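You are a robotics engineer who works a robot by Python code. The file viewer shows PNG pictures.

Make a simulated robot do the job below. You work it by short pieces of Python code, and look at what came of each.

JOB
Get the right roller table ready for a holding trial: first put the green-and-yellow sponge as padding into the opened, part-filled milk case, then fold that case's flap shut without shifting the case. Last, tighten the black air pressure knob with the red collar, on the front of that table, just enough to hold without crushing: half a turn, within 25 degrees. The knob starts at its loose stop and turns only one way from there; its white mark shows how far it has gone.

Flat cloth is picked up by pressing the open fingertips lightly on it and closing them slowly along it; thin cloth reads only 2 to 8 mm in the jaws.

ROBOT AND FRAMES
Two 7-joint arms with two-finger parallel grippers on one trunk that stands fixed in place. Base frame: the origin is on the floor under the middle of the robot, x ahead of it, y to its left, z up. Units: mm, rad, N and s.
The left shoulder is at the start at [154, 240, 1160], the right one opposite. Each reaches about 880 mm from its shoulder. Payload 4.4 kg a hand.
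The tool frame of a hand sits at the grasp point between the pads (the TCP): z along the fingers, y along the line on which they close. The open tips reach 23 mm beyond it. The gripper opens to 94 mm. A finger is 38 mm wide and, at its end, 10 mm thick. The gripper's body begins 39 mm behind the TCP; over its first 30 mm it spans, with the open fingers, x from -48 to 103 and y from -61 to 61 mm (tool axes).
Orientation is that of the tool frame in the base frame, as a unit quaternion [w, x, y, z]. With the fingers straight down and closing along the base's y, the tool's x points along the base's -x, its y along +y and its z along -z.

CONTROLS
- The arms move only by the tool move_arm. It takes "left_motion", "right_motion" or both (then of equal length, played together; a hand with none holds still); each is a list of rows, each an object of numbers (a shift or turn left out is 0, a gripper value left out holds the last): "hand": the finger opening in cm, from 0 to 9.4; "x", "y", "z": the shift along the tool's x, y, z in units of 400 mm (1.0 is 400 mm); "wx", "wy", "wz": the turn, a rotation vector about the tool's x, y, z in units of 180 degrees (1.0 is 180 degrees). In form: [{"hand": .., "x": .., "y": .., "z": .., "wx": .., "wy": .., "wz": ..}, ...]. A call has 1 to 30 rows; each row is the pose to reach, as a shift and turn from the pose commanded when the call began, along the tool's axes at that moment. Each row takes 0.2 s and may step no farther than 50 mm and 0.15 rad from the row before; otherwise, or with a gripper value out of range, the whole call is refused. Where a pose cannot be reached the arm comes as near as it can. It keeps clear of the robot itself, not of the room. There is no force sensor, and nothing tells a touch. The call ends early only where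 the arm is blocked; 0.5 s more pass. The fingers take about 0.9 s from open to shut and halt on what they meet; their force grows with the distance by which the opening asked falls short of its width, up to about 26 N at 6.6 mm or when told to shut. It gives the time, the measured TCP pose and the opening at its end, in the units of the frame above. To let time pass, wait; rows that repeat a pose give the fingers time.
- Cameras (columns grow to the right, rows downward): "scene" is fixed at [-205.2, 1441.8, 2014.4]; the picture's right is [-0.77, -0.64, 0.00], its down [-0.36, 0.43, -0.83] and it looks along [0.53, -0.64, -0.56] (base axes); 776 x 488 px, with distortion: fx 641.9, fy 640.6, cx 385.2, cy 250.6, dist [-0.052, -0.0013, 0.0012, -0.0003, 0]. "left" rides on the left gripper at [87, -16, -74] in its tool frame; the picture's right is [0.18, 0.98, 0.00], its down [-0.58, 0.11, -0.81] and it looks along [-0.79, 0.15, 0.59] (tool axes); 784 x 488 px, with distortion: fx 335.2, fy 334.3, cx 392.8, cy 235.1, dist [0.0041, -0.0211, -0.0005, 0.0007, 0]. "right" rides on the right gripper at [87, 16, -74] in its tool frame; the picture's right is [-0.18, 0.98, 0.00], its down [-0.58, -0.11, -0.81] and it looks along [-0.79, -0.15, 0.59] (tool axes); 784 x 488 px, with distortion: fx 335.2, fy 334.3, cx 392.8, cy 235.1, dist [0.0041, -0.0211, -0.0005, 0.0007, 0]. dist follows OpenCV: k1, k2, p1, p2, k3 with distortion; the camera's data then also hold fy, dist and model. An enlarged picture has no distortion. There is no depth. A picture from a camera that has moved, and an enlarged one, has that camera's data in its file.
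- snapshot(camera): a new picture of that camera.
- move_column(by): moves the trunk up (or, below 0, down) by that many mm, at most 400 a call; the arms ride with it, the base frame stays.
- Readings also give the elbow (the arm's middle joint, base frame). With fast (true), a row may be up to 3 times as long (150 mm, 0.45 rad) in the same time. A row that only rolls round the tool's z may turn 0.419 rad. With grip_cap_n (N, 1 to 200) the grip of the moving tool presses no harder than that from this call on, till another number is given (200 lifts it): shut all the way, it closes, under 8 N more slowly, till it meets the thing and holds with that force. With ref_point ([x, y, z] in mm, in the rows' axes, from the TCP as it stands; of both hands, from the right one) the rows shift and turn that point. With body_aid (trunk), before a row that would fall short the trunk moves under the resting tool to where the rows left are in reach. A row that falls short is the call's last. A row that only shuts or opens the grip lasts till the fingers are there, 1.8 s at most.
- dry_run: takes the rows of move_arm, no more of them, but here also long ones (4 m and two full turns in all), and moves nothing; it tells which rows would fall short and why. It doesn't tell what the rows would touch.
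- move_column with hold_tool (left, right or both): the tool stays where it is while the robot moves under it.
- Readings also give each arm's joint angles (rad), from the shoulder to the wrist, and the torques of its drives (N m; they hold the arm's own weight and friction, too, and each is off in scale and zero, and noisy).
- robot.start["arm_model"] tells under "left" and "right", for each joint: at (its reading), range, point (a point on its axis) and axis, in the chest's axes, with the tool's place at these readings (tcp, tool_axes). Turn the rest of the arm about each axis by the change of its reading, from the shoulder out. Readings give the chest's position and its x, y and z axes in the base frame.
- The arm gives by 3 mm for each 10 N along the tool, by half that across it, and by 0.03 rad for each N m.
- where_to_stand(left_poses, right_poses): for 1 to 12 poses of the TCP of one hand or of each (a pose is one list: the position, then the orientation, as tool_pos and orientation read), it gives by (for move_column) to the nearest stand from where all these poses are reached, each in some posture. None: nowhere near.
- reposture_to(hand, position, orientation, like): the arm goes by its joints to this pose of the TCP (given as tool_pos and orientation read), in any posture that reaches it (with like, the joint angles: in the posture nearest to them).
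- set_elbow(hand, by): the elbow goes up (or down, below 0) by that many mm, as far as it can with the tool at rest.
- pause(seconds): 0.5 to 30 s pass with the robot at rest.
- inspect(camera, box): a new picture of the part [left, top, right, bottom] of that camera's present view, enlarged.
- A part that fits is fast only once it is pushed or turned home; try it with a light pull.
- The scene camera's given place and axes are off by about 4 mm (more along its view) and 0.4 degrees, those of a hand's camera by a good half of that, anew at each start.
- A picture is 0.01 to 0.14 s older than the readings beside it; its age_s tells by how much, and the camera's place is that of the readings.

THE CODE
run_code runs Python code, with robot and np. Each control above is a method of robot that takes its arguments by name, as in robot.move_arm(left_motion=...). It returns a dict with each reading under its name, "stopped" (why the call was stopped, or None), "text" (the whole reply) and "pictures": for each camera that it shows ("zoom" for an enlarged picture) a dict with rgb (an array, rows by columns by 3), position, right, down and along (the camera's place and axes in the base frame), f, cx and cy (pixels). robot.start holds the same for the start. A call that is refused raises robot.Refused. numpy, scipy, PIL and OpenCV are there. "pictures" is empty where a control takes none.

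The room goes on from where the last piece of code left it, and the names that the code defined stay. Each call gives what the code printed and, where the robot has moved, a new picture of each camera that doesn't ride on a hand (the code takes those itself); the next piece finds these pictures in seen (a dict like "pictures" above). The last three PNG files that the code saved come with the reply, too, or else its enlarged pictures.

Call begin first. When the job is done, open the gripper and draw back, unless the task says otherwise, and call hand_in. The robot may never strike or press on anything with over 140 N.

Request:
begin()

```text
The code runs in /workdir/runs/start0.
time_s: 0.0
left_tool_pos: [289.3, 355.7, 1412.2]
left_orientation: [0.0, 0.0, 1.0, -0.001]
left_gripper_width: 94.1
left_joint angles: [1.229, 2.519, -0.115, 1.972, -0.449, 2.011, -2.609]
left_joint torques: [-0.76, 6.27, 4.07, -7.39, 0.16, 0.13, -0.08]
left_elbow: [23.0, 496.9, 1398.1]
right_tool_pos: [453.0, 73.8, 1495.6]
right_orientation: [0.0, 0.0, 1.0, 0.0]
right_gripper_width: 94.2
right_joint angles: [2.779, 0.635, -1.326, 1.169, -0.724, 2.011, -1.759]
right_joint torques: [15.9, 5.58, 6.8, -7.11, 0.12, 0.42, -0.35]
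right_elbow: [375.0, -222.3, 1489.3]
trunk travel left (down, up): [-167.0, 221.0]
chest position: [111.5, -0.0, 1158.0]
chest axes: [[0.9502, 0.0004, -0.3116], [-0.0004, 1.0, 0.0], [0.3116, 0.0001, 0.9502]]
at 0 s; pictures: scene
```

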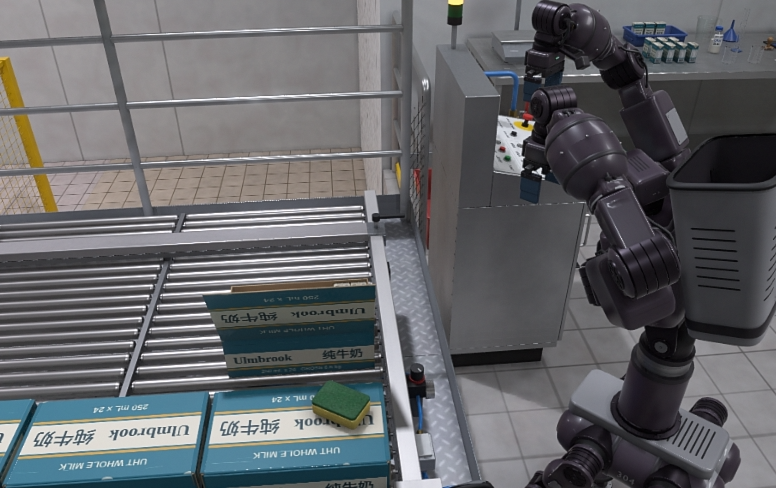

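```python
import json
from PIL import Image
def strip(d):
    return {k:v for k,v in d.items() if k not in ('pictures',)}
print(strip(robot.start))
for k,v in robot.start['pictures'].items():
    print(k,{a:b for a,b in v.items() if a!='rgb'})
def save(p,name):
    Image.fromarray(np.asarray(p['rgb']).astype(np.uint8)).save(name)
r=robot.snapshot(camera='left'); print(r['pictures'].keys()); L0=r['pictures']['left']; save(L0,'l.png')
r=robot.snapshot(camera='right'); R0=r['pictures']['right']; save(R0,'r.png')
r=robot.inspect(camera='scene',box=[180,260,480,488]); Z0=r['pictures']['zoom']; save(Z0,'z.png')
print({a:b for a,b in Z0.items() if a!='rgb'})
print({a:b for a,b in L0.items() if a!='rgb'})
```

```text
{'stopped': None, 'text': 'time_s: 0.0\nleft_tool_pos: [289.3, 355.7, 1412.2]\nleft_orientation: [0.0, 0.0, 1.0, -0.001]\nleft_gripper_width: 94.1\nleft_joint angles: [1.229, 2.519, -0.115, 1.972, -0.449, 2.011, -2.609]\nleft_joint torques: [-0.76, 6.27, 4.07, -7.39, 0.16, 0.13, -0.08]\nleft_elbow: [23.0, 496.9, 1398.1]\nright_tool_pos: [453.0, 73.8, 1495.6]\nright_orientation: [0.0, 0.0, 1.0, 0.0]\nright_gripper_width: 94.2\nright_joint angles: [2.779, 0.635, -1.326, 1.169, -0.724, 2.011, -1.759]\nright_joint torques: [15.9, 5.58, 6.8, -7.11, 0.12, 0.42, -0.35]\nright_elbow: [375.0, -222.3, 1489.3]\ntrunk travel left (down, up): [-167.0, 221.0]\nchest position: [111.5, -0.0, 1158.0]\nchest axes: [[0.9502, 0.0004, -0.3116], [-0.0004, 1.0, 0.0], [0.3116, 0.0001, 0.9502]]', 'time_s': 0.0, 'left_tool_pos': [289.3, 355.7, 1412.2], 'left_orientation': [0.0, 0.0, 1.0, -0.001], 'left_gripper_width': 94.1, 'left_joint angles': [1.229, 2.519, -0.115, 1.972, -0.449, 2.011, -2.609], 'left_joint torques': [-0.76, 6.27, 4.07, -7.39, 0.16, 0.13, -0.08], 'left_elbow': [23.0, 496.9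, 1398.1], 'right_tool_pos': [453.0, 73.8, 1495.6], 'right_orientation': [0.0, 0.0, 1.0, 0.0], 'right_gripper_width': 94.2, 'right_joint angles': [2.779, 0.635, -1.326, 1.169, -0.724, 2.011, -1.759], 'right_joint torques': [15.9, 5.58, 6.8, -7.11, 0.12, 0.42, -0.35], 'right_elbow': [375.0, -222.3, 1489.3], 'trunk travel left (down, up)': [-167.0, 221.0], 'chest position': [111.5, -0.0, 1158.0], 'chest axes': [[0.9502, 0.0004, -0.3116], [-0.0004, 1.0, 0.0], [0.3116, 0.0001, 0.9502]], 'arm_model': {'left': {'at': [1.22889, 2.51799, -0.11606, 1.97222, -0.44942, 2.00992, -2.60944], 'range': [[-1.15192, 2.96706], [-0.40143, 2.56563], [-2.56563, 2.56563], [0.03491, 2.51327], [-2.86234, 2.86234], [-2.00713, 2.00713], [-3.00197, 3.00197]], 'point': [[20.0, 170.8, 0.0], [40.6, 240.5, 13.9], [-23.2, 319.4, 62.0], [-158.8, 497.1, 202.5], [-102.8, 464.3, 297.5], [40.2, 356.4, 449.6], [57.4, 356.5, 397.4]], 'axis': [[0.0, -0.9553, -0.2955], [0.3353, -0.2784, 0.9], [0.568, -0.7024, -0.4289], [0.7077, 0.6829, -0.1811], [-0.6086, 0.4592, -0.6471], [0.4817, 0.8619, 0.1586], [-0.3119, -0.0005, 0.9501]], 'slides': [False, False, False, False, False, False, False], 'tcp': [90.7, 356.5, 295.7], 'tool_axes': [[-0.9501, -0.0003, -0.3119], [-0.0004, 1.0, 0.0004], [0.3119, 0.0005, -0.9501]]}, 'right': {'at': [2.77856, 0.63582, -1.32697, 1.1692, -0.72518, 2.00992, -1.75859], 'range': [[-1.15192, 2.96706], [-0.40143, 2.56563], [-2.56563, 2.56563], [0.03491, 2.51327], [-2.86234, 2.86234], [-2.00713, 2.00713], [-3.00197, 3.00197]], 'point': [[20.0, -170.8, 0.0], [27.8, -232.3, 40.4], [65.4, -238.4, 146.0], [149.7, -221.2, 395.6], [164.0, -136.7, 472.4], [170.5, 72.3, 579.7], [187.6, 72.3, 527.4]], 'axis': [[0.0, -0.9553, 0.2955], [0.9348, -0.1049, -0.3392], [0.3352, -0.0541, 0.9406], [-0.9355, -0.1379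, 0.3255], [0.0279, 0.8892, 0.4568], [-0.9338, 0.1863, -0.3056], [0.3111, 0.0003, -0.9504]], 'slides': [False, False, False, False, False, False, False], 'tcp': [220.9, 72.3, 425.7], 'tool_axes': [[-0.9504, -0.0004, -0.3111], [-0.0005, 1.0, 0.0001], [0.3111, 0.0003, -0.9504]]}}}
scene {'position': array([-205.2, 1441.8, 2014.4]), 'right': array([-0.7678, -0.6407,  0.    ]), 'down': array([-0.3578,  0.4287, -0.8296]), 'along': array([ 0.5315, -0.6369, -0.5584]), 'f': 641.9, 'cx': 385.2, 'cy': 250.6, 'fy': 640.6, 'dist': array([-0.052 , -0.0013,  0.0012, -0.0003,  0.    ]), 'model': 'radial', 'age_s': 0.085}
right {'position': array([ 366.2,   87.8, 1568.5]), 'right': array([ 0.1843,  0.9829, -0.0013]), 'down': array([ 0.5825, -0.1082,  0.8055]), 'along': array([ 0.7916, -0.1492, -0.5925]), 'f': 335.2, 'cx': 392.8, 'cy': 235.1, 'fy': 334.3, 'dist': array([ 0.0041, -0.0211, -0.0005,  0.0007,  0.    ]), 'model': 'radial', 'age_s': 0.077}
left {'position': array([ 201.9,  339.3, 1486.1]), 'right': array([-0.1839,  0.983 ,  0.0013]), 'down': array([0.5815, 0.1078, 0.8064]), 'along': array([ 0.7925,  0.1491, -0.5914]), 'f': 335.2, 'cx': 392.8, 'cy': 235.1, 'fy': 334.3, 'dist': array([ 0.0041, -0.0211, -0.0005,  0.0007,  0.    ]), 'model': 'radial', 'age_s': 0.089}
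dict_keys(['left'])
{'position': array([-205.2, 1441.8, 2014.4]), 'right': array([-0.7678, -0.6407,  0.    ]), 'down': array([-0.3578,  0.4287, -0.8296]), 'along': array([ 0.5315, -0.6369, -0.5584]), 'f': 1353.8, 'cx': 506.1, 'cy': -19.9, 'age_s': 0.085}
{'position': array([ 201.9,  339.3, 1486.1]), 'right': array([-0.1839,  0.983 ,  0.0013]), 'down': array([0.5815, 0.1078, 0.8064]), 'along': array([ 0.7925,  0.1491, -0.5914]), 'f': 335.2, 'cx': 392.8, 'cy': 235.1, 'fy': 334.3, 'dist': array([ 0.0041, -0.0211, -0.0005,  0.0007,  0.    ]), 'model': 'radial', 'age_s': 0.089}
at 0 s; pictures: l.png, r.png, z.png
```

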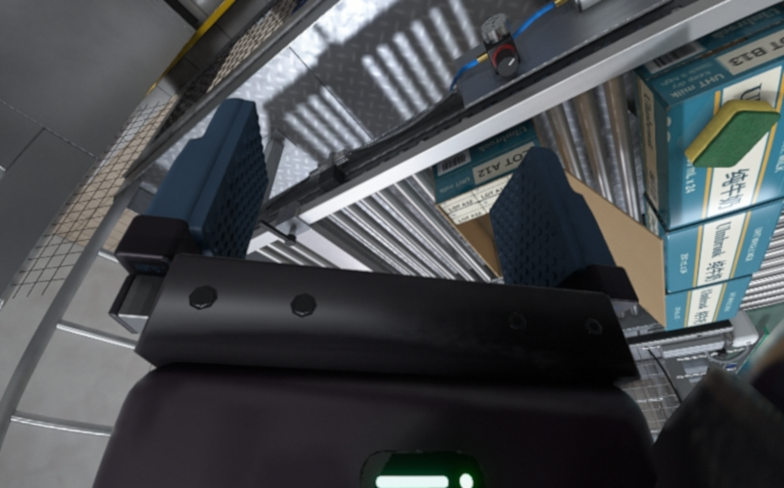

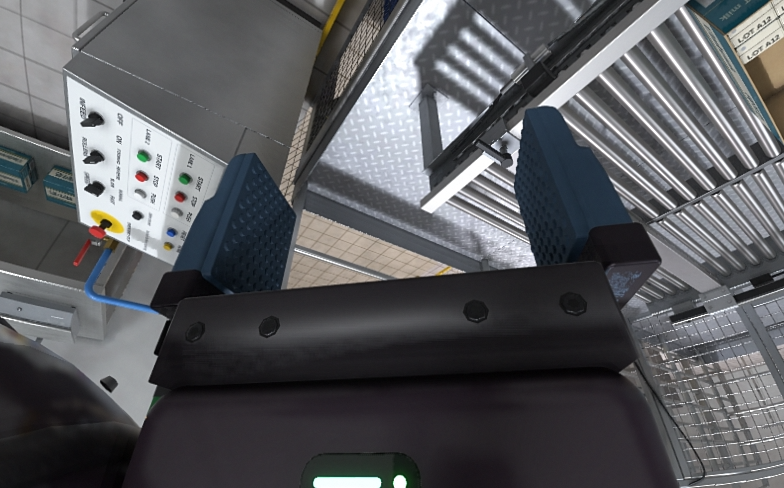

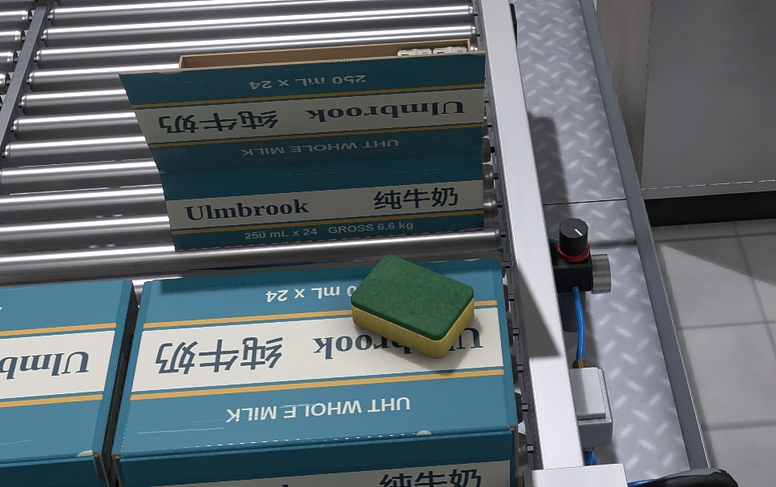

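```python
import cv2
from scipy.spatial.transform import Rotation as Rot
np.set_printoptions(precision=3,suppress=True,linewidth=160)
def camK(p):
    return np.array([[p['f'],0,p['cx']],[0,p.get('fy',p['f']),p['cy']],[0,0,1.]]), np.array(p.get('dist',np.zeros(5)),float)
def camR(p):
    return np.array([p['right'],p['down'],p['along']],float)
def ray(p,uv):
    K,d=camK(p)
    n=cv2.undistortPoints(np.array([[uv]],float),K,d)[0,0]
    v=camR(p).T@np.array([n[0],n[1],1.]); return np.array(p['position'],float),v/np.linalg.norm(v)
def proj(p,X):
    K,d=camK(p); X=np.atleast_2d(np.array(X,float))
    c=(X-p['position'])@camR(p).T
    uv,_=cv2.projectPoints(c,np.zeros(3),np.zeros(3),K,d); return uv[:,0]
def tri(*obs):
    A=np.zeros((3,3));b=np.zeros(3);rs=[ray(p,uv) for p,uv in obs]
    for o,v in rs:
        M=np.eye(3)-np.outer(v,v);A+=M;b+=M@o
    X=np.linalg.solve(A,b)
    return X,[round(float(np.linalg.norm(np.cross(X-o,v))),1) for o,v in rs]
def onz(p,uv,z):
    o,v=ray(p,uv); return o+v*(z-o[2])/v[2]
def q2R(q): return Rot.from_quat([q[1],q[2],q[3],q[0]]).as_matrix()
def R2q(R):
    q=Rot.from_matrix(R).as_quat(); return [float(q[3]),float(q[0]),float(q[1]),float(q[2])]
S0=robot.start['pictures']['scene']
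print('knob',tri((Z0,(574,228)),(L0,(508,62))))
print('sponge',tri((Z0,(412,297)),(L0,(735,140))))
r=robot.inspect(camera='left',box=[420,0,784,230]); ZL=r['pictures']['zoom']; save(ZL,'zl.png')
r=robot.inspect(camera='scene',box=[370,340,470,420]); ZK=r['pictures']['zoom']; save(ZK,'zk.png')
r=robot.inspect(camera='scene',box=[190,265,400,397]); ZC=r['pictures']['zoom']; save(ZC,'zc.png')
```

```text
knob (array([427.594, 565.038, 959.268]), [1.9, 1.9])
sponge (array([ 395.068,  853.428, 1114.905]), [1.1, 1.1])
at 0 s; pictures: zl.png, zk.png, zc.png
```

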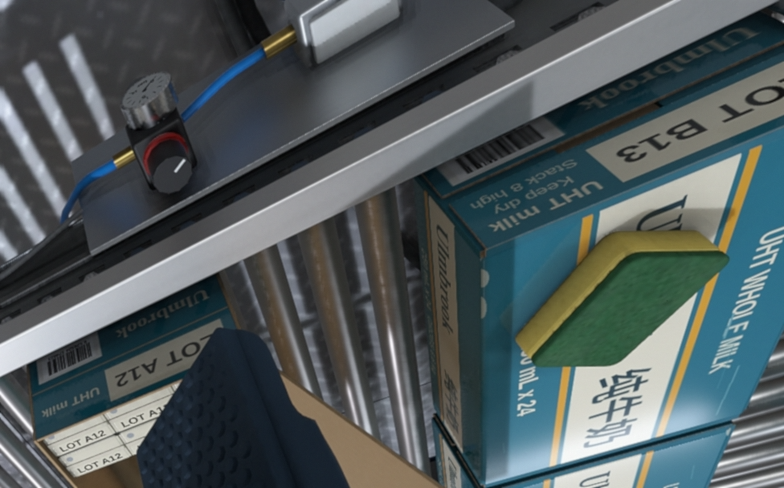

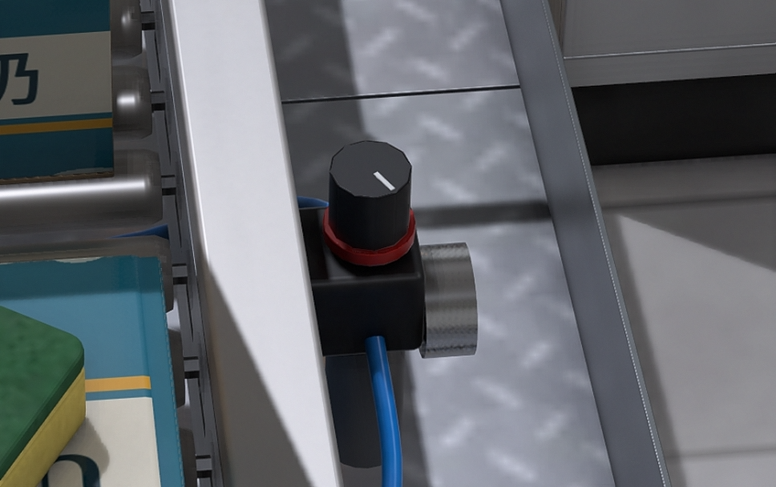

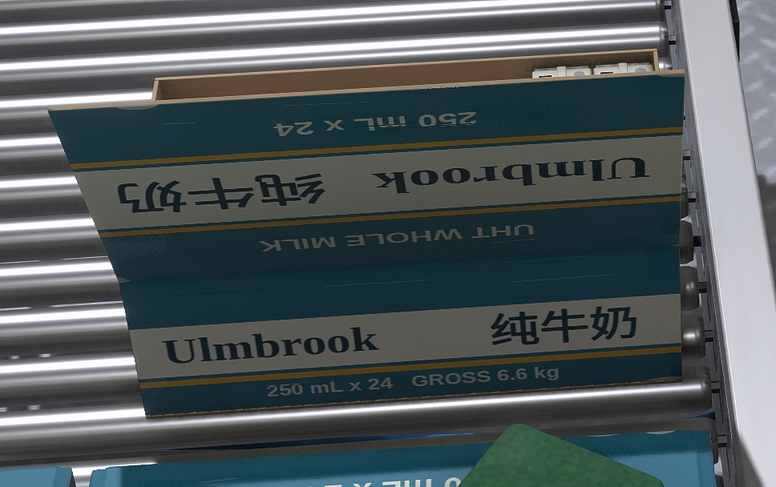

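```python
print('closed corner',tri((Z0,(503,259)),(ZL,(485,252))))
print('closed corner2',tri((Z0,(146,281)),(ZL,(481,486))))
print('open far corner',tri((ZC,(657,49)),(ZL,(35,440))))
print('flap tip',tri((ZC,(684,71)),(L0,(663,238))))
print('flap tip2',tri((ZC,(48,109)),(L0,(664,329))))
print('knob',tri((ZK,(370,168)),(ZL,(172,174))))
print('sponge',tri((Z0,(388,255)),(ZL,(528,362))),tri((Z0,(475,290)),(ZL,(627,250))),tri((Z0,(440,340)),(ZL,(728,256))),tri((Z0,(350,297)),(ZL,(615,365))))
for uv in [(657,49),(155,78),(683,245),(118,281)]:
    print(uv,onz(ZC,uv,1080))
```

```text
closed corner (array([ 382.367,  746.078, 1088.286]), [3.4, 3.4])
closed corner2 (array([ 619.545,  975.768, 1082.934]), [1.4, 1.4])
open far corner (array([ 635.632,  500.412, 1083.571]), [0.3, 0.3])
flap tip (array([ 444.563,  693.033, 1268.217]), [0.1, 0.1])
flap tip2 (array([ 681.546,  924.878, 1267.543]), [3.5, 3.5])
knob (array([430.192, 565.899, 960.94 ]), [0.8, 0.8])
sponge (array([ 446.489,  830.322, 1115.096]), [0.9, 0.9]) (array([ 356.758,  811.099, 1113.667]), [0.4, 0.4]) (array([ 344.22 ,  874.303, 1116.129]), [2.5, 2.5]) (array([ 433.745,  891.372, 1119.641]), [1.1, 1.1])
(657, 49) [ 638.452  497.046 1080.   ]
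(155, 78) [ 870.844  732.76  1080.   ]
(683, 245) [ 496.484  635.938 1080.   ]
(118, 281) [ 730.803  873.013 1080.   ]
at 0 s; pictures: none, as the robot has not moved
```

```python
ang=np.radians(45.4)
U=np.array([np.cos(ang),np.sin(ang),0]);V=np.array([-np.sin(ang),np.cos(ang),0]);Zv=np.array([0,0,1.])
O=np.array([496.,636.,0])   # hinge, near end
def T(u,v,z): return O+U*u+V*v+Zv*z
def toT(X): X=np.array(X)-O; return np.array([X@U,X@V,X[2]])
state=dict(strip(robot.start))
def upd(r):
    global state
    state.update({k:v for k,v in r.items() if k!='pictures'})
    return r
def pose(h='left'): return np.array(state[h+'_tool_pos'],float),q2R(state[h+'_orientation'])
def mkR(z,x):
    z=np.array(z,float);z/=np.linalg.norm(z);x=np.array(x,float);x=x-z*(x@z);x/=np.linalg.norm(x)
    return np.array([x,np.cross(z,x),z]).T
def dirxy(deg): return np.array([np.cos(np.radians(deg)),np.sin(np.radians(deg)),0])
def row(p0,R0,p,R,hand=None):
    d=R0.T@(p-p0)/400; w=Rot.from_matrix(R0.T@R).as_rotvec()/np.pi
    r=dict(x=float(d[0]),y=float(d[1]),z=float(d[2]),wx=float(w[0]),wy=float(w[1]),wz=float(w[2]))
    if hand is not None: r['hand']=float(hand)
    return r
def interp(p0,R0,p1,R1,step=35,astep=0.12):
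    w=Rot.from_matrix(R0.T@R1).as_rotvec()
    n=int(max(1,np.ceil(np.linalg.norm(p1-p0)/step),np.ceil(np.linalg.norm(w)/astep)))
    return [(p0+(p1-p0)*i/n,R0@Rot.from_rotvec(w*i/n).as_matrix()) for i in range(1,n+1)]
def show(h='left'):
    p,R=pose(h)
    print('t',state['time_s'],'stop',state.get('stopped'),'p',p,'T',toT(p),'w',state[h+'_gripper_width'])
    print(' q',state[h+'_joint angles'],'tau',state[h+'_joint torques'],'elb',state[h+'_elbow'],'chest',state['chest position'])
def follow(path,h='left',hand=None,verbose=True,**kw):
    r=None
    for i in range(0,len(path),30):
        p0,R0=pose(h)
        rows=[row(p0,R0,p,R,hand) for p,R in path[i:i+30]]
        r=upd(robot.move_arm(**{h+'_motion':rows},**kw))
        if r['stopped']: print('STOPPED',r['text']);break
    if verbose:
        show(h); p,R=pose(h); print(' err',p-path[-1][0],np.degrees(Rot.from_matrix(R@path[-1][1].T).as_rotvec()))
    return r
def goto(p1,R1=None,h='left',step=35,astep=0.12,**kw):
    p0,R0=pose(h)
    if R1 is None:R1=R0
    return follow(interp(p0,R0,np.array(p1,float),R1,step,astep),h,**kw)
def dry(wps,h='left'):
    p0,R0=pose(h)
    r=robot.dry_run(**{h+'_motion':[row(p0,R0,np.array(p,float),R) for p,R in wps]})
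    print(r['text']); return r
def snap(c='left',name=None):
    r=upd(robot.snapshot(camera=c)); p=r['pictures'][c]
    if name: save(p,name)
    return p
def zoom(c,box,name=None):
    r=upd(robot.inspect(camera=c,box=[int(b) for b in box])); p=r['pictures']['zoom']
    if name: save(p,name)
    return p
for n,X in dict(knob=[430,566,961],sponge=[395,852,1116],cc=[382,746,1085],far=[635.6,500.4,1083],tip=[444.6,693,1268]).items(): print(n,toT(X))
Rd=mkR([0,0,-1],-U)
dry([(T(0,-130,1400),Rd)])
dry([(T(60,-130,1400),mkR(-Zv-0.3*U,-U))])
```

```text
knob [-96.184  -2.157 961.   ]
sponge [  82.88  223.58 1116.  ]
cc [  -1.723  158.408 1085.   ]
far [   1.47  -194.611 1083.   ]
tip [   4.495   76.621 1268.   ]
every row is in reach
left hand would fall short: row 1 (row 1: joint 2, 6 at its end (1 is at the shoulder); short by 116.0 mm and 0.244 rad; no clear posture reaches the last pose from here; it does with the tool turned by [0.367, -0.367, 0.0] rad about the base axes; with body_aid the robot looks for a place from which the rows are in reach)
at 0 s; pictures: scene
```

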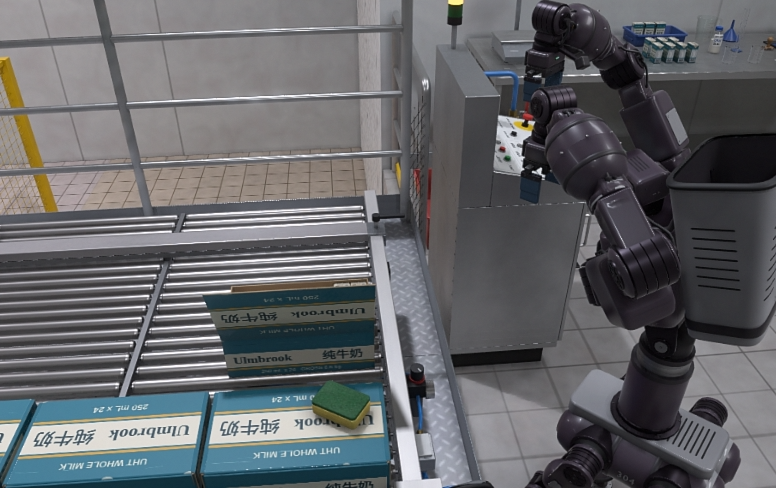

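```python
AM=robot.start['arm_model']
def fk(q,h='left',chest=None):
    m=AM[h]; Rr=np.eye(3);t=np.zeros(3);pts=[]
    for i in range(7):
        a=np.array(m['axis'][i]);a=a/np.linalg.norm(a);p=np.array(m['point'][i])
        pts.append(Rr@p+t)
        Ri=Rot.from_rotvec(a*(q[i]-m['at'][i])).as_matrix()
        t=t+Rr@(p-Ri@p);Rr=Rr@Ri
    tcp=Rr@np.array(m['tcp'])+t;Rt=Rr@np.array(m['tool_axes']).T
    cp,cR=chest if chest else (np.array(state['chest position']),np.array(state['chest axes']).T)
    return cp+cR@tcp,cR@Rt,np.array([cp+cR@p for p in pts])
print(fk(state['left_joint angles']))
r=goto(T(-20,-130,1400),Rd)
L1=snap('left','l.png')
```

```text
(array([ 289.213,  356.381, 1411.045]), array([[-1.   , -0.001,  0.   ],
       [-0.001,  1.   ,  0.002],
       [-0.   ,  0.002, -1.   ]]), array([[ 130.436,  170.808, 1151.768],
       [ 154.315,  240.517, 1158.559],
       [ 108.566,  319.324, 1224.173],
       [  23.209,  496.794, 1400.015],
       [ 105.949,  463.977, 1472.911],
       [ 289.158,  356.096, 1573.016],
       [ 289.244,  356.259, 1518.056]]))
t 2.5 stop None p [ 574.9  531.7 1400.6] T [ -18.864 -129.413 1400.6  ] w 94.1
 q [-0.024, 2.508, 0.304, 0.96, -0.73, 1.885, -2.512] tau [12.62, 13.81, 5.51, -6.4, 0.14, 0.09, -0.03] elb [260.0, 455.3, 1433.0] chest [111.7, 0.3, 1157.6]
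 err [0.38 1.22 0.6 ] [ 0.15  -0.062 -0.222]
at 3 s; pictures: scene, l.png
```

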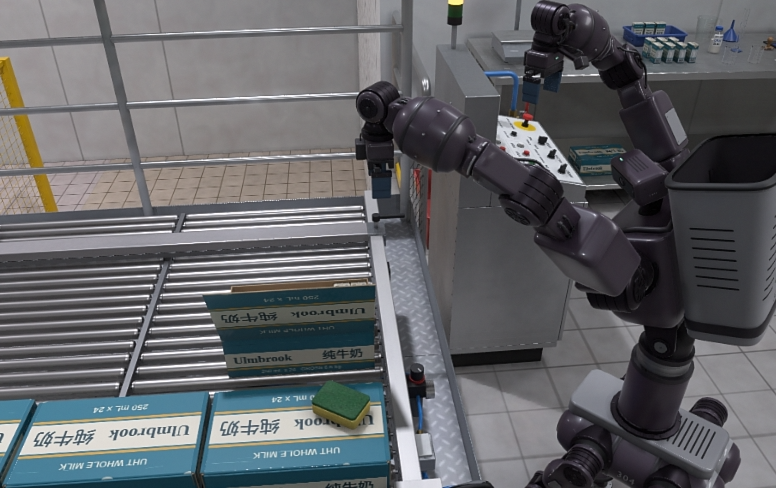

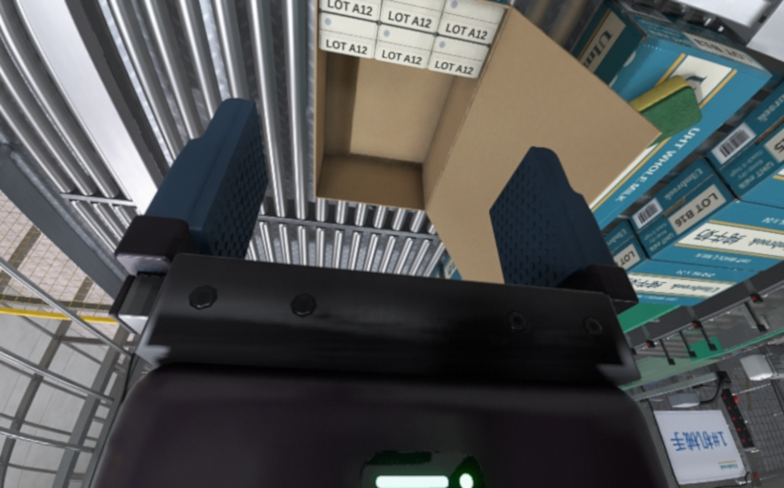

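```python
Z1=zoom('left',[260,0,680,262],'z1.png')
r=goto(T(-90,-130,1370),Rd)
L2=snap('left','l.png')
Z2=zoom('left',[280,0,700,262],'z2.png')
```

```text
t 4.3 stop None p [ 524.8  481.1 1369.6] T [ -90.071 -129.27  1369.6  ] w 94.1
 q [0.3, 2.365, 0.244, 1.396, -0.808, 1.84, -2.213] tau [10.06, 15.54, 7.19, -6.07, 0.17, 0.19, -0.06] elb [198.0, 496.5, 1416.9] chest [111.4, 0.2, 1158.4]
 err [-0.57   0.462 -0.4  ] [-0.088  0.211  0.245]
at 4 s; pictures: scene, z1.png, l.png, z2.png
```

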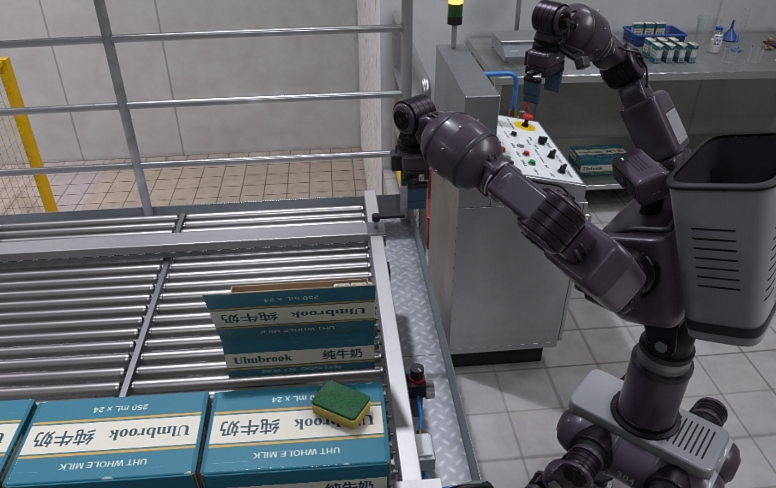

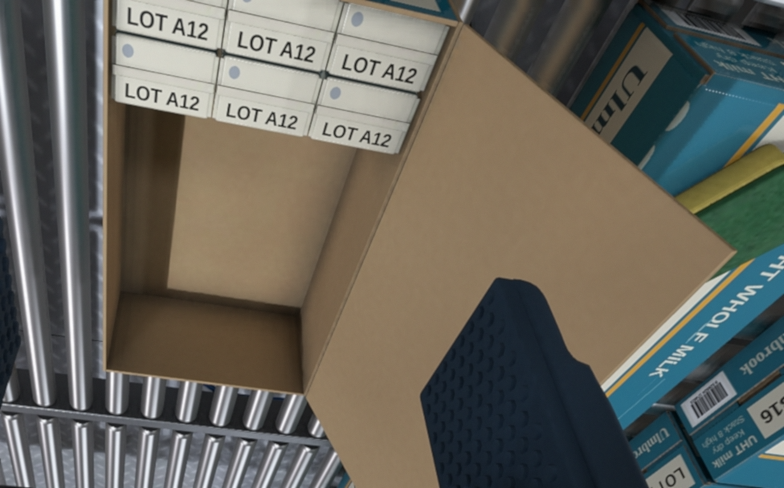

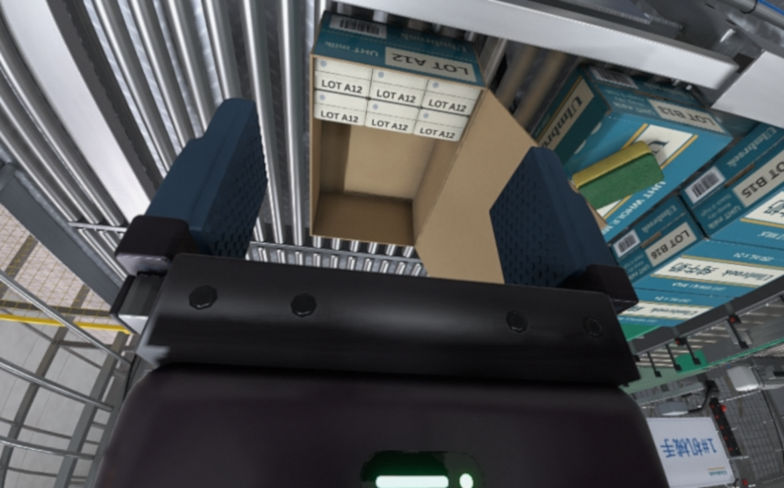

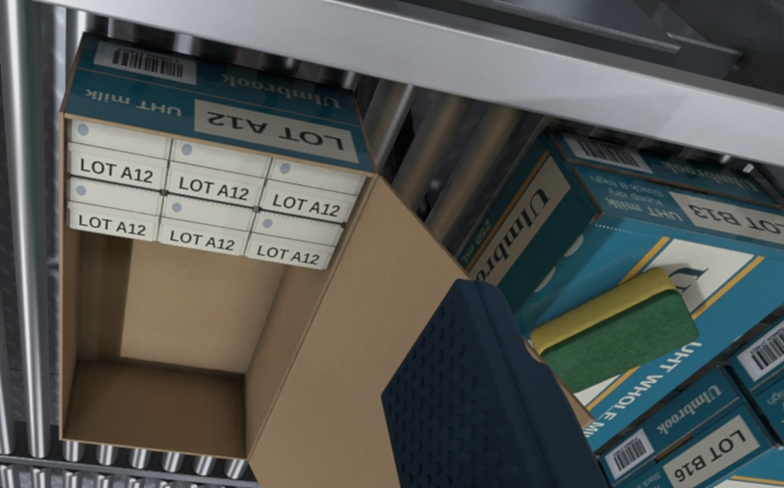

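```python
def tt(n,*o):
    X,e=tri(*o);print(n,toT(X),e);return X
c_nf=tt('near free corner',(Z2,(61,111)),(ZC,(657,49)))
c_ff=tt('far free corner',(Z2,(60,440)),(ZC,(154,78)),(Z1,(106,371)))
c_nh=tt('near hinge',(Z2,(376,174)),(ZC,(683,245)),(Z1,(461,23)))
c_fh=tt('far hinge',(Z2,(249,459)),(ZC,(118,281)),(Z1,(305,395)))
tt('flap tip',(Z2,(594,419)),(ZC,(684,71)),(Z1,(736,251)))
tt('carton edge a',(Z2,(70,229)),(Z1,(116,101)))
tt('carton edge b',(Z2,(325,270)),(Z1,(397,154)))
tt('carton cross',(Z2,(164,192)),(Z1,(220,55)))
tt('floor far',(Z2,(245,374)),(Z1,(301,308)))
tt('floor far2',(Z2,(77,360)),(Z1,(121,292)))
for z in (950,960): print(toT(onz(Z2,(84,32),z)),toT(onz(ZC,(147,416),z)), toT(onz(Z1,(121,292),z)),toT(onz(Z1,(301,308),z)))
```

```text
near free corner [   2.457 -196.912 1082.66 ] [1.5, 1.5]
far free corner [ 333.911 -199.247 1082.039] [1.4, 2.2, 2.3]
near hinge [   4.481   -0.632 1082.05 ] [2.4, 4.4, 2.2]
far hinge [ 335.565   -3.078 1080.106] [0.8, 2.3, 2.9]
flap tip [   6.242   75.558 1268.691] [1.7, 2.0, 1.0]
carton edge a [  88.135 -192.857 1075.178] [0.1, 0.1]
carton edge b [  90.153   -4.397 1073.066] [0.3, 0.3]
carton cross [  53.893 -131.577 1065.753] [0.0, 0.0]
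floor far [334.779  -2.234 957.343] [0.6, 0.6]
floor far2 [ 349.895 -199.542  954.853] [0.3, 0.3]
[  11.27  -199.869  950.   ] [336.305 -20.414 950.   ] [ 354.194 -200.326  950.   ] [341.127   0.397 950.   ]
[   7.453 -198.781  960.   ] [333.91  -10.216 960.   ] [ 345.369 -199.276  960.   ] [332.552  -2.382 960.   ]
at 4 s; pictures: none, as the robot has not moved
```

```python
ZA=zoom('scene',[360,80,620,243],'za.png')
_,_,pts=fk(state['left_joint angles']); print(proj(ZA,pts), proj(ZA,pose()[0]))
Rp=mkR([0,0,-1],U); Rs=mkR([0,0,-1],dirxy(12))
def P(p,R): return [float(x) for x in p]+R2q(R)
for nm,ps in dict(place=[P(T(170,-100,985),Rp),P(T(170,-100,1200),Rp)],place2=[P(T(235,-100,985),Rd)],pick=[P([395,852,1110],Rs),P([395,852,1350],Rs)],knob=[P([430,566,960],Rd)]).items():
    print(nm,robot.where_to_stand(left_poses=ps)['text'])
```

```text
[[790.998 574.462]
 [743.412 616.45 ]
 [706.423 574.684]
 [558.618 422.202]
 [412.187 302.96 ]
 [156.681 104.503]
 [154.754 180.339]] [[151.843 317.724]]
place by: None
place2 by: None
pick by: None
knob by: 0.0
at 4 s; pictures: scene, za.png
```

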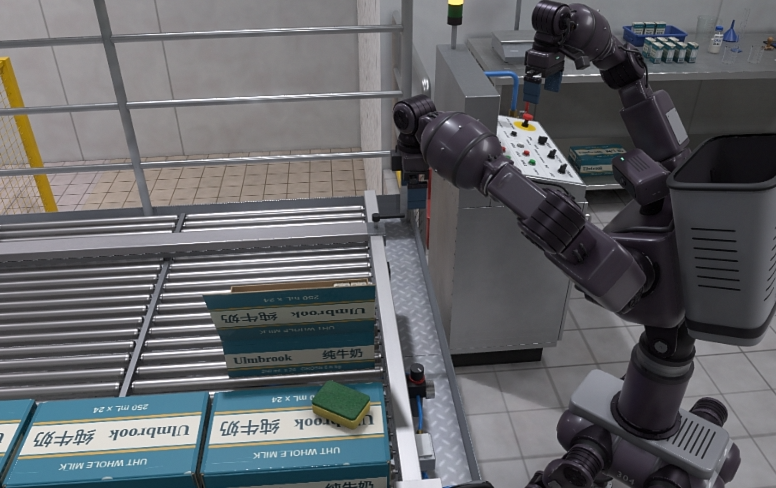

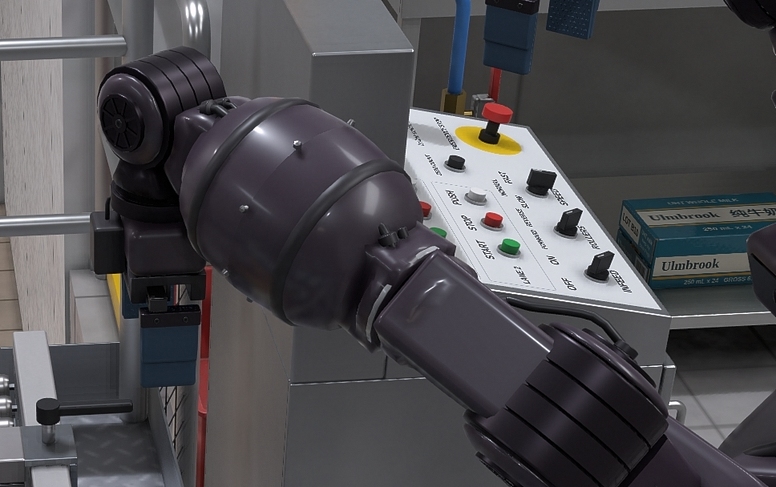

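```python
from scipy.optimize import least_squares
lo=np.array(AM['left']['range'])[:,0];hi=np.array(AM['left']['range'])[:,1]
def ik(p,R,q0,h='left',chest=None,wq=0.5,m=0.03):
    q0=np.clip(q0,lo+m+1e-3,hi-m-1e-3)
    def f(q):
        pp,RR,_=fk(q,h,chest)
        return np.r_[pp-p,200*Rot.from_matrix(RR@R.T).as_rotvec(),wq*(q-q0)]
    s=least_squares(f,q0,bounds=(lo+m,hi-m),max_nfev=60); return s.x,np.linalg.norm(s.fun[:3]),np.linalg.norm(s.fun[3:6])/200
qn=np.array(state['left_joint angles'])
q=qn.copy();q[3]=0.035;pts=fk(q)[2];print('max sh-wr',np.linalg.norm(pts[5]-pts[1]))
for q4 in [0.1,0.2,0.3,0.5]:
    q[3]=q4;pts=fk(q)[2];print(q4,np.linalg.norm(pts[5]-pts[1]))
def test(n,p,R,q0):
    q,e,ea=ik(np.array(p,float),R,q0);pts=fk(q)[2]
    print(n,q,round(e,1),round(ea,3),'sh',toT(pts[1]),'elb',toT(pts[3]),'wr',toT(pts[5]));return q
q0=np.array([0,2.,0.3,0.8,-.7,1.6,0.5])
for tl in (0,0.15,0.3):
    test('pick%s'%tl,[395,852,1110],mkR(-Zv+tl*dirxy(68),dirxy(12)),q0)
    test('pickhi%s'%tl,[395,852,1300],mkR(-Zv+tl*dirxy(68),dirxy(12)),q0)
    test('place%s'%tl,T(170,-100,990),mkR(-Zv+tl*U,U),q0)
for p,R in [([395,852,1110],Rs),([395,852,1200],Rs),(T(150,-100,990),Rp),(T(150,-100,1100),Rp),(T(180,-100,990),mkR(-Zv+.2*U,U))]:
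    print(robot.where_to_stand(left_poses=[P(p,R)])['text'])
```

```text
max sh-wr 721.027710675902
0.1 722.2957905420847
0.2 722.7592368723842
0.3 721.4190461855723
0.5 713.345758767223
pick0 [-0.412  1.705  0.778  0.903 -1.482  1.718 -0.464] 0.0 0.0 sh [-540.944   -9.081 1156.521] elb [-260.029  232.635 1218.451] wr [  82.761  223.49  1271.977]
pickhi0 [-0.455  2.194  0.032  0.195 -0.664  1.899 -0.871] 6.3 0.023 sh [-541.506   -8.675 1157.135] elb [-223.463  111.993 1316.707] wr [  73.851  220.226 1459.35 ]
place0 [-1.122  2.536  0.442  0.697 -0.366  1.147  0.254] 16.5 0.063 sh [-548.268   -6.084 1169.489] elb [-181.651  -21.671 1250.257] wr [ 144.385  -94.452 1156.131]
pick0.15 [-0.492  1.62   0.944  1.068 -1.635  1.639 -0.387] 0.0 0.0 sh [-541.997   -8.335 1157.705] elb [-277.672  254.7   1203.759] wr [  60.573  214.26  1270.162]
pickhi0.15 [ 0.345  2.134 -0.275  0.6   -1.097  1.741 -0.676] 0.0 0.0 sh [-530.164  -19.79  1151.021] elb [-260.439  162.021 1339.092] wr [  60.603  214.254 1460.168]
place0.15 [-1.122  2.536  0.455  0.718 -0.425  1.041  0.289] 2.8 0.01 sh [-548.268   -6.084 1169.489] elb [-181.696  -22.033 1250.388] wr [ 141.693  -99.12  1150.719]
pick0.3 [-0.548  1.555  1.028  1.204 -1.751  1.551 -0.333] 0.0 0.0 sh [-542.699   -7.875 1158.577] elb [-293.405  271.09  1193.323] wr [  39.785  205.613 1265.1  ]
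pickhi0.3 [ 0.561  2.269 -0.708  0.844 -0.915  1.471 -0.639] 0.0 0.0 sh [-527.336  -23.529 1151.583] elb [-295.953  171.825 1374.02 ] wr [  39.814  205.604 1455.109]
place0.3 [-1.03   2.483  0.447  0.885 -0.6    0.849  0.415] 0.0 0.0 sh [-547.631   -5.991 1167.597] elb [-186.159   -5.027 1270.125] wr [ 123.329 -100.131 1145.109]
by: 0.0
by: None
by: -100.0
by: -100.0
by: -100.0
at 4 s; pictures: scene
```

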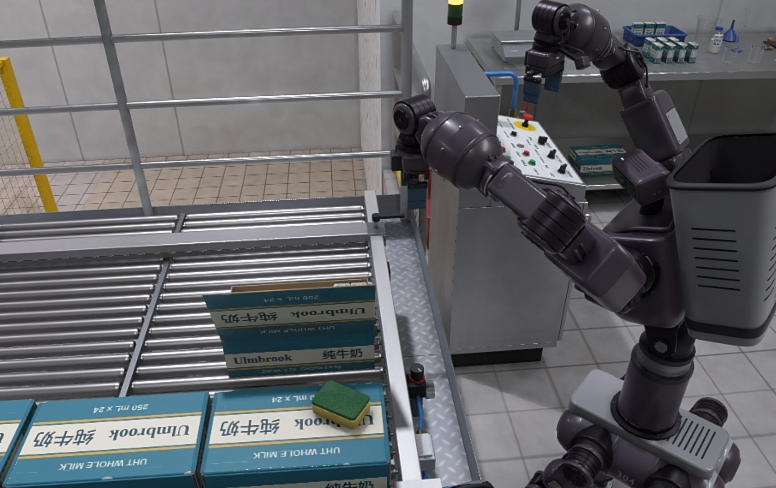

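```python
def chest(): return (np.array(state['chest position']),np.array(state['chest axes']).T)
CH={0:chest()}
r=upd(robot.move_column(by=-60)); print(r['text']); CH[-60]=chest()
print(toT(fk(state['left_joint angles'])[2][1]))
```

```text
time_s: 5.7
left_tool_pos: [518.1, 480.4, 1316.1]
left_orientation: [0.004, -0.387, 0.922, -0.003]
left_gripper_width: 94.1
left_joint angles: [0.901, 2.218, 0.112, 1.548, -0.929, 2.018, -2.046]
left_joint torques: [5.76, 14.39, 6.58, -4.4, 0.15, 0.06, -0.09]
left_elbow: [226.5, 544.5, 1306.9]
right_tool_pos: [470.2, 72.5, 1426.3]
right_orientation: [-0.015, -0.001, 1.0, -0.001]
right_gripper_width: 94.2
right_joint angles: [2.96, 0.665, -1.292, 1.255, -0.698, 2.014, -1.639]
right_joint torques: [11.96, 5.04, 5.32, -7.59, -0.01, 0.45, -0.34]
right_elbow: [433.6, -227.9, 1417.6]
trunk travel left (down, up): [-107.0, 281.0]
chest position: [155.2, -0.1, 1101.2]
chest axes: [[0.8697, 0.0002, -0.4935], [-0.0001, 1.0, 0.0001], [0.4935, -0.0001, 0.8697]]
the right hand was carried 15.0 mm aside
[-494.237  -59.586 1089.794]
at 6 s; pictures: scene
```

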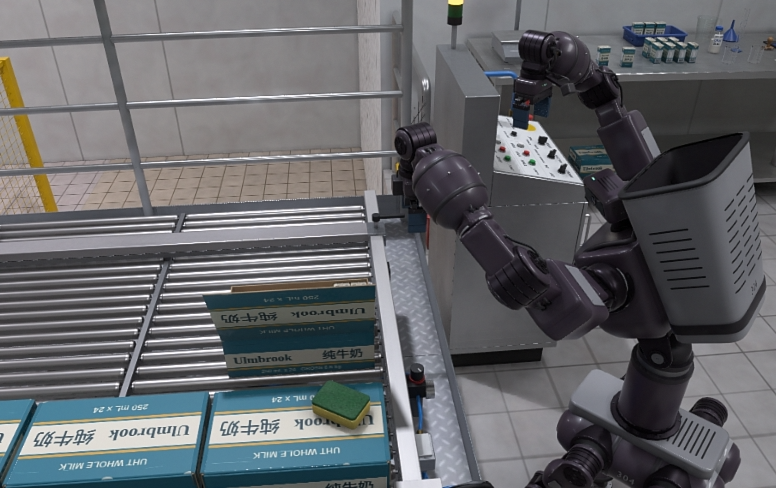

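```python
def boxd(Pt,lo_,hi_):
    d=np.maximum(np.maximum(np.array(lo_)-Pt,Pt-np.array(hi_)),0);return np.linalg.norm(d,axis=-1)
FLAP=[np.radians(112.3)]
def obst(PT):
    a=FLAP[0]; e1=np.array([0,-np.cos(a),np.sin(a)]);e2=np.array([0,np.sin(a),np.cos(a)])
    Q=PT-np.array([0,0,1082.]);F=np.stack([Q[:,0],Q@e1,Q@e2],1)
    return dict(flap=boxd(F,[3,0,-2],[336,201,2]),cart=boxd(PT,[3,-198,950],[90,0,1077]),wn=boxd(PT,[2,-198,950],[6,0,1082]),
      wf=boxd(PT,[331,-198,950],[336,0,1082]),wl=boxd(PT,[3,-199,950],[336,-194,1082]),wh=boxd(PT,[3,-4,950],[336,1,1082]),
      closed=boxd(PT,[-3,158,950],[1000,360,1086]),rail=boxd(PT,[-65,-700,900],[-20,500,1010]))
def toTs(X): X=np.array(X)-O; return np.stack([X@U,X@V,X[:,2]],1)
def spheres(q,ch=None,hand=True):
    p,R,pts=fk(q,'left',ch);S=[]
    sh,el,wr=pts[1],pts[3],pts[5]
    for t in np.linspace(0.2,1,6):S.append(('up',sh+(el-sh)*t,62))
    d=pts[4]-wr;d/=np.linalg.norm(d)
    for s,r_ in [(0,48),(50,45),(100,70),(125,72),(150,70),(210,45),(260,45),(300,50)]:S.append(('fore',wr+d*s,r_))
    S.append(('wrist',p-R[:,2]*110,42))
    if hand:
        for x in (-48,0,50,103):
            for y in (-61,0,61):
                for z in (-39,-69,-100):S.append(('hand',p+R@np.array([x,y,z]),0))
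    return S
def clear(q,ch=None,hand=True):
    S=spheres(q,ch,hand);PT=toTs([s[1] for s in S]);rr=np.array([s[2] for s in S]);out={}
    for k,d in obst(PT).items():
        d=d-rr;i=d.argmin();out[k]=(S[i][0],int(round(d[i])))
    return {k:v for k,v in sorted(out.items(),key=lambda kv:kv[1][1])[:4]}
def test(n,p,R,q0,ch=None):
    q,e,ea=ik(np.array(p,float),R,q0,chest=ch);pts=fk(q,'left',ch)[2]
    print(n,q,round(e,1),round(ea,3),'elb',toT(pts[3]).round(),clear(q,ch));return q
for c in (0,-60):
  for q0 in (np.array([0,2.,0.3,0.8,-.7,1.6,0.5]),np.array([-0.6,2.4,0.3,0.8,-.3,1.3,0.5])):
    test('pick',[395,852,1115],Rs,q0,CH[c])
    for tl in (0,0.15,0.25):
        test('place%s'%tl,T(160+tl*50,-100,990),mkR(-Zv+tl*U,U),q0,CH[c])
  print()
```

```text
pick [-0.406  1.708  0.786  0.897 -1.49   1.731 -0.467] 0.0 0.0 elb [-259.  232. 1219.] {'flap': ('hand', 55), 'closed': ('hand', 68), 'wh': ('hand', 136), 'cart': ('hand', 146)}
place0 [-1.122  2.536  0.449  0.703 -0.372  1.166  0.26 ] 10.6 0.041 elb [-182.  -22. 1250.] {'cart': ('hand', 9), 'flap': ('fore', 32), 'wh': ('hand', 32), 'wl': ('hand', 36)}
place0.15 [-1.122  2.536  0.456  0.719 -0.427  1.046  0.291] 1.3 0.005 elb [-182.  -22. 1250.] {'cart': ('hand', 14), 'flap': ('fore', 33), 'wl': ('hand', 33), 'wh': ('hand', 35)}
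place0.25 [-1.085  2.504  0.476  0.8   -0.537  0.927  0.359] 0.0 0.0 elb [-183.  -12. 1259.] {'cart': ('hand', 12), 'flap': ('fore', 29), 'wl': ('hand', 33), 'wh': ('hand', 35)}
pick [-0.081  2.221 -0.732  0.913 -0.304  1.301 -0.808] 0.0 0.0 elb [-248.  138. 1340.] {'flap': ('hand', 55), 'closed': ('hand', 68), 'wh': ('hand', 136), 'cart': ('hand', 146)}
place0 [-1.122  2.536  0.449  0.703 -0.372  1.166  0.26 ] 10.6 0.041 elb [-182.  -22. 1250.] {'cart': ('hand', 9), 'flap': ('fore', 32), 'wh': ('hand', 32), 'wl': ('hand', 36)}
place0.15 [-1.122  2.536  0.456  0.719 -0.427  1.046  0.291] 1.3 0.005 elb [-182.  -22. 1250.] {'cart': ('hand', 14), 'flap': ('fore', 33), 'wl': ('hand', 33), 'wh': ('hand', 35)}
place0.25 [-1.059  2.536  0.37   0.802 -0.428  0.91   0.318] 0.0 0.0 elb [-185.  -22. 1263.] {'cart': ('hand', 12), 'wl': ('hand', 33), 'flap': ('fore', 34), 'wh': ('hand', 35)}

pick [-0.455  1.62   1.337  0.916 -1.716  1.948 -0.51 ] 0.0 0.0 elb [-242.  216. 1154.] {'flap': ('hand', 55), 'closed': ('hand', 68), 'wh': ('hand', 136), 'rail': ('fore', 142)}
place0 [-0.603  2.334  0.384  0.889 -0.624  1.265  0.356] 0.0 0.0 elb [-163.   -0. 1232.] {'flap': ('fore', 18), 'cart': ('hand', 22), 'wl': ('hand', 33), 'wh': ('hand', 35)}
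place0.15 [-0.486  2.289  0.334  1.018 -0.767  1.097  0.452] 0.0 0.0 elb [-169.   19. 1242.] {'flap': ('fore', 12), 'cart': ('hand', 16), 'wl': ('hand', 33), 'wh': ('hand', 35)}
place0.25 [-0.42   2.264  0.3    1.09  -0.869  0.997  0.524] 0.0 0.0 elb [-173.   30. 1246.] {'flap': ('fore', 7), 'cart': ('hand', 12), 'wl': ('hand', 33), 'wh': ('hand', 35)}
pick [ 0.352  2.348 -1.162  0.935 -0.129  1.372 -0.958] 0.0 0.0 elb [-237.   93. 1314.] {'flap': ('fore', 40), 'closed': ('hand', 68), 'wh': ('hand', 136), 'cart': ('hand', 146)}
place0 [-0.562  2.389  0.221  0.892 -0.483  1.232  0.3  ] 0.0 0.0 elb [-165.  -15. 1240.] {'cart': ('hand', 22), 'flap': ('fore', 27), 'wl': ('hand', 33), 'wh': ('hand', 35)}
place0.15 [-0.437  2.368  0.137  1.021 -0.581  1.042  0.374] 0.0 0.0 elb [-172.   -2. 1256.] {'cart': ('hand', 16), 'flap': ('fore', 24), 'wl': ('hand', 33), 'wh': ('hand', 35)}
place0.25 [-0.367  2.369  0.067  1.093 -0.63   0.918  0.421] 0.0 0.0 elb [-177.    2. 1265.] {'cart': ('hand', 12), 'flap': ('fore', 24), 'wl': ('hand', 33), 'wh': ('hand', 35)}
at 6 s; pictures: none, as the robot has not moved
```

```python
r=upd(robot.move_column(by=60)); show()
r=goto(T(-150,-60,1360),mkR(-Zv,dirxy(300)))
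r=goto(T(-150,60,1340),mkR(-Zv,dirxy(12)))
print(clear(state['left_joint angles']))
Rsh=mkR(-Zv+0.15*dirxy(68),dirxy(12))
dry([(T(-100,223,1300),Rsh),(T(83,235,1250),Rsh),([395,852,1170],Rs),([395,852,1112],Rs)])
```

```text
t 7.0 stop None p [ 530.   480.8 1367.5] T [ -86.633 -133.183 1367.5  ] w 94.1
 q [0.258, 2.313, 0.351, 1.398, -0.864, 1.881, -2.171] tau [10.49, 16.44, 8.42, -6.03, 0.11, 0.22, -0.04] elb [200.1, 513.2, 1405.0] chest [114.1, -0.1, 1159.8]
t 9.9 stop None p [ 427.7  485.5 1362.2] T [-155.117  -57.043 1362.2  ] w 94.1
 q [0.908, 2.4, -0.272, 1.707, -0.773, 1.836, -0.881] tau [5.09, 13.95, 7.77, -6.73, 0.18, 0.21, -0.1] elb [98.0, 514.8, 1406.9] chest [110.8, -0.8, 1160.5]
 err [-5.699 -1.567  2.2  ] [-0.015 -0.256  0.411]
t 13.4 stop None p [ 348.6  570.2 1339.9] T [-150.349   58.751 1339.9  ] w 94.1
 q [1.23, 2.538, -0.733, 1.737, -0.841, 1.827, 0.079] tau [-0.62, 9.78, 8.09, -5.61, 0.17, -0.02, -0.02] elb [23.5, 506.2, 1392.0] chest [110.5, 0.4, 1161.1]
 err [ 0.645 -1.125 -0.1  ] [-0.204 -0.252 -0.18 ]
{'flap': ('hand', 119), 'wn': ('hand', 305), 'wh': ('hand', 305), 'cart': ('hand', 310)}
every row is in reach
at 13 s; pictures: scene
```

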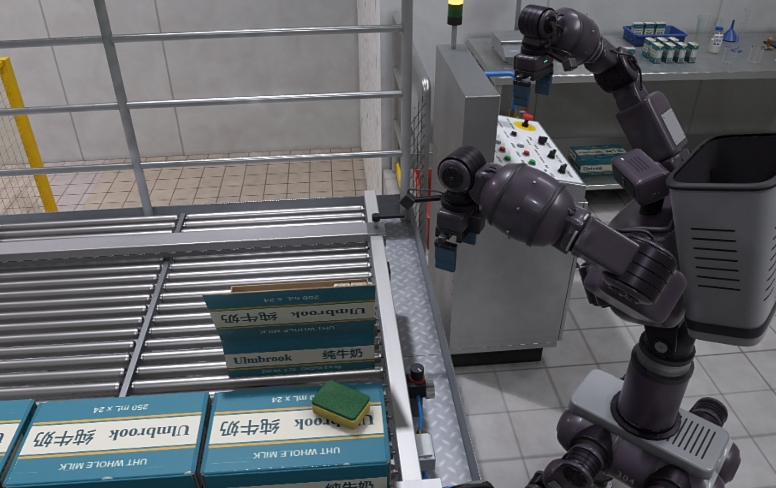

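```python
print(state['right_tool_pos'],state['right_orientation'],state['right_joint angles'])
L3=snap('left','l3.png')
r=goto(T(-80,230,1300),Rsh)
print(clear(state['left_joint angles']))
L4=snap('left','l4.png')
r=goto(T(83,235,1260),Rsh)
print(clear(state['left_joint angles']))
L5=snap('left','l5.png')
```

```text
[477.9, 72.8, 1481.2] [-0.024, 0.0, 1.0, -0.002] [2.737, 0.62, -1.346, 1.133, -0.726, 2.014, -1.798]
t 15.1 stop None p [ 275.4  741.8 1300.1] T [ -79.563  231.361 1300.1  ] w 94.1
 q [1.389, 2.552, -1.126, 1.475, -1.127, 1.691, -0.382] tau [-3.28, 9.67, 9.31, -4.44, -0.02, -0.12, -0.02] elb [3.9, 518.2, 1361.6] chest [110.7, 0.2, 1161.3]
 err [-0.662  1.267  0.1  ] [ 0.128  0.226 -0.173]
{'flap': ('hand', 92), 'closed': ('hand', 259), 'wn': ('hand', 287), 'wh': ('hand', 287)}
t 17.4 stop None p [ 387.9  861.  1259.1] T [  84.303  234.954 1259.1  ] w 94.1
 q [1.203, 2.04, -0.857, 0.784, -1.389, 1.747, -0.585] tau [4.44, 19.18, 6.88, -2.07, 0.16, -0.11, -0.04] elb [171.4, 586.6, 1304.3] chest [110.8, 0.7, 1161.3]
 err [ 0.947  0.896 -0.9  ] [ 0.135 -0.032  0.266]
{'flap': ('hand', 57), 'closed': ('hand', 201), 'wh': ('hand', 250), 'cart': ('hand', 259)}
at 17 s; pictures: scene, l3.png, l4.png, l5.png
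```

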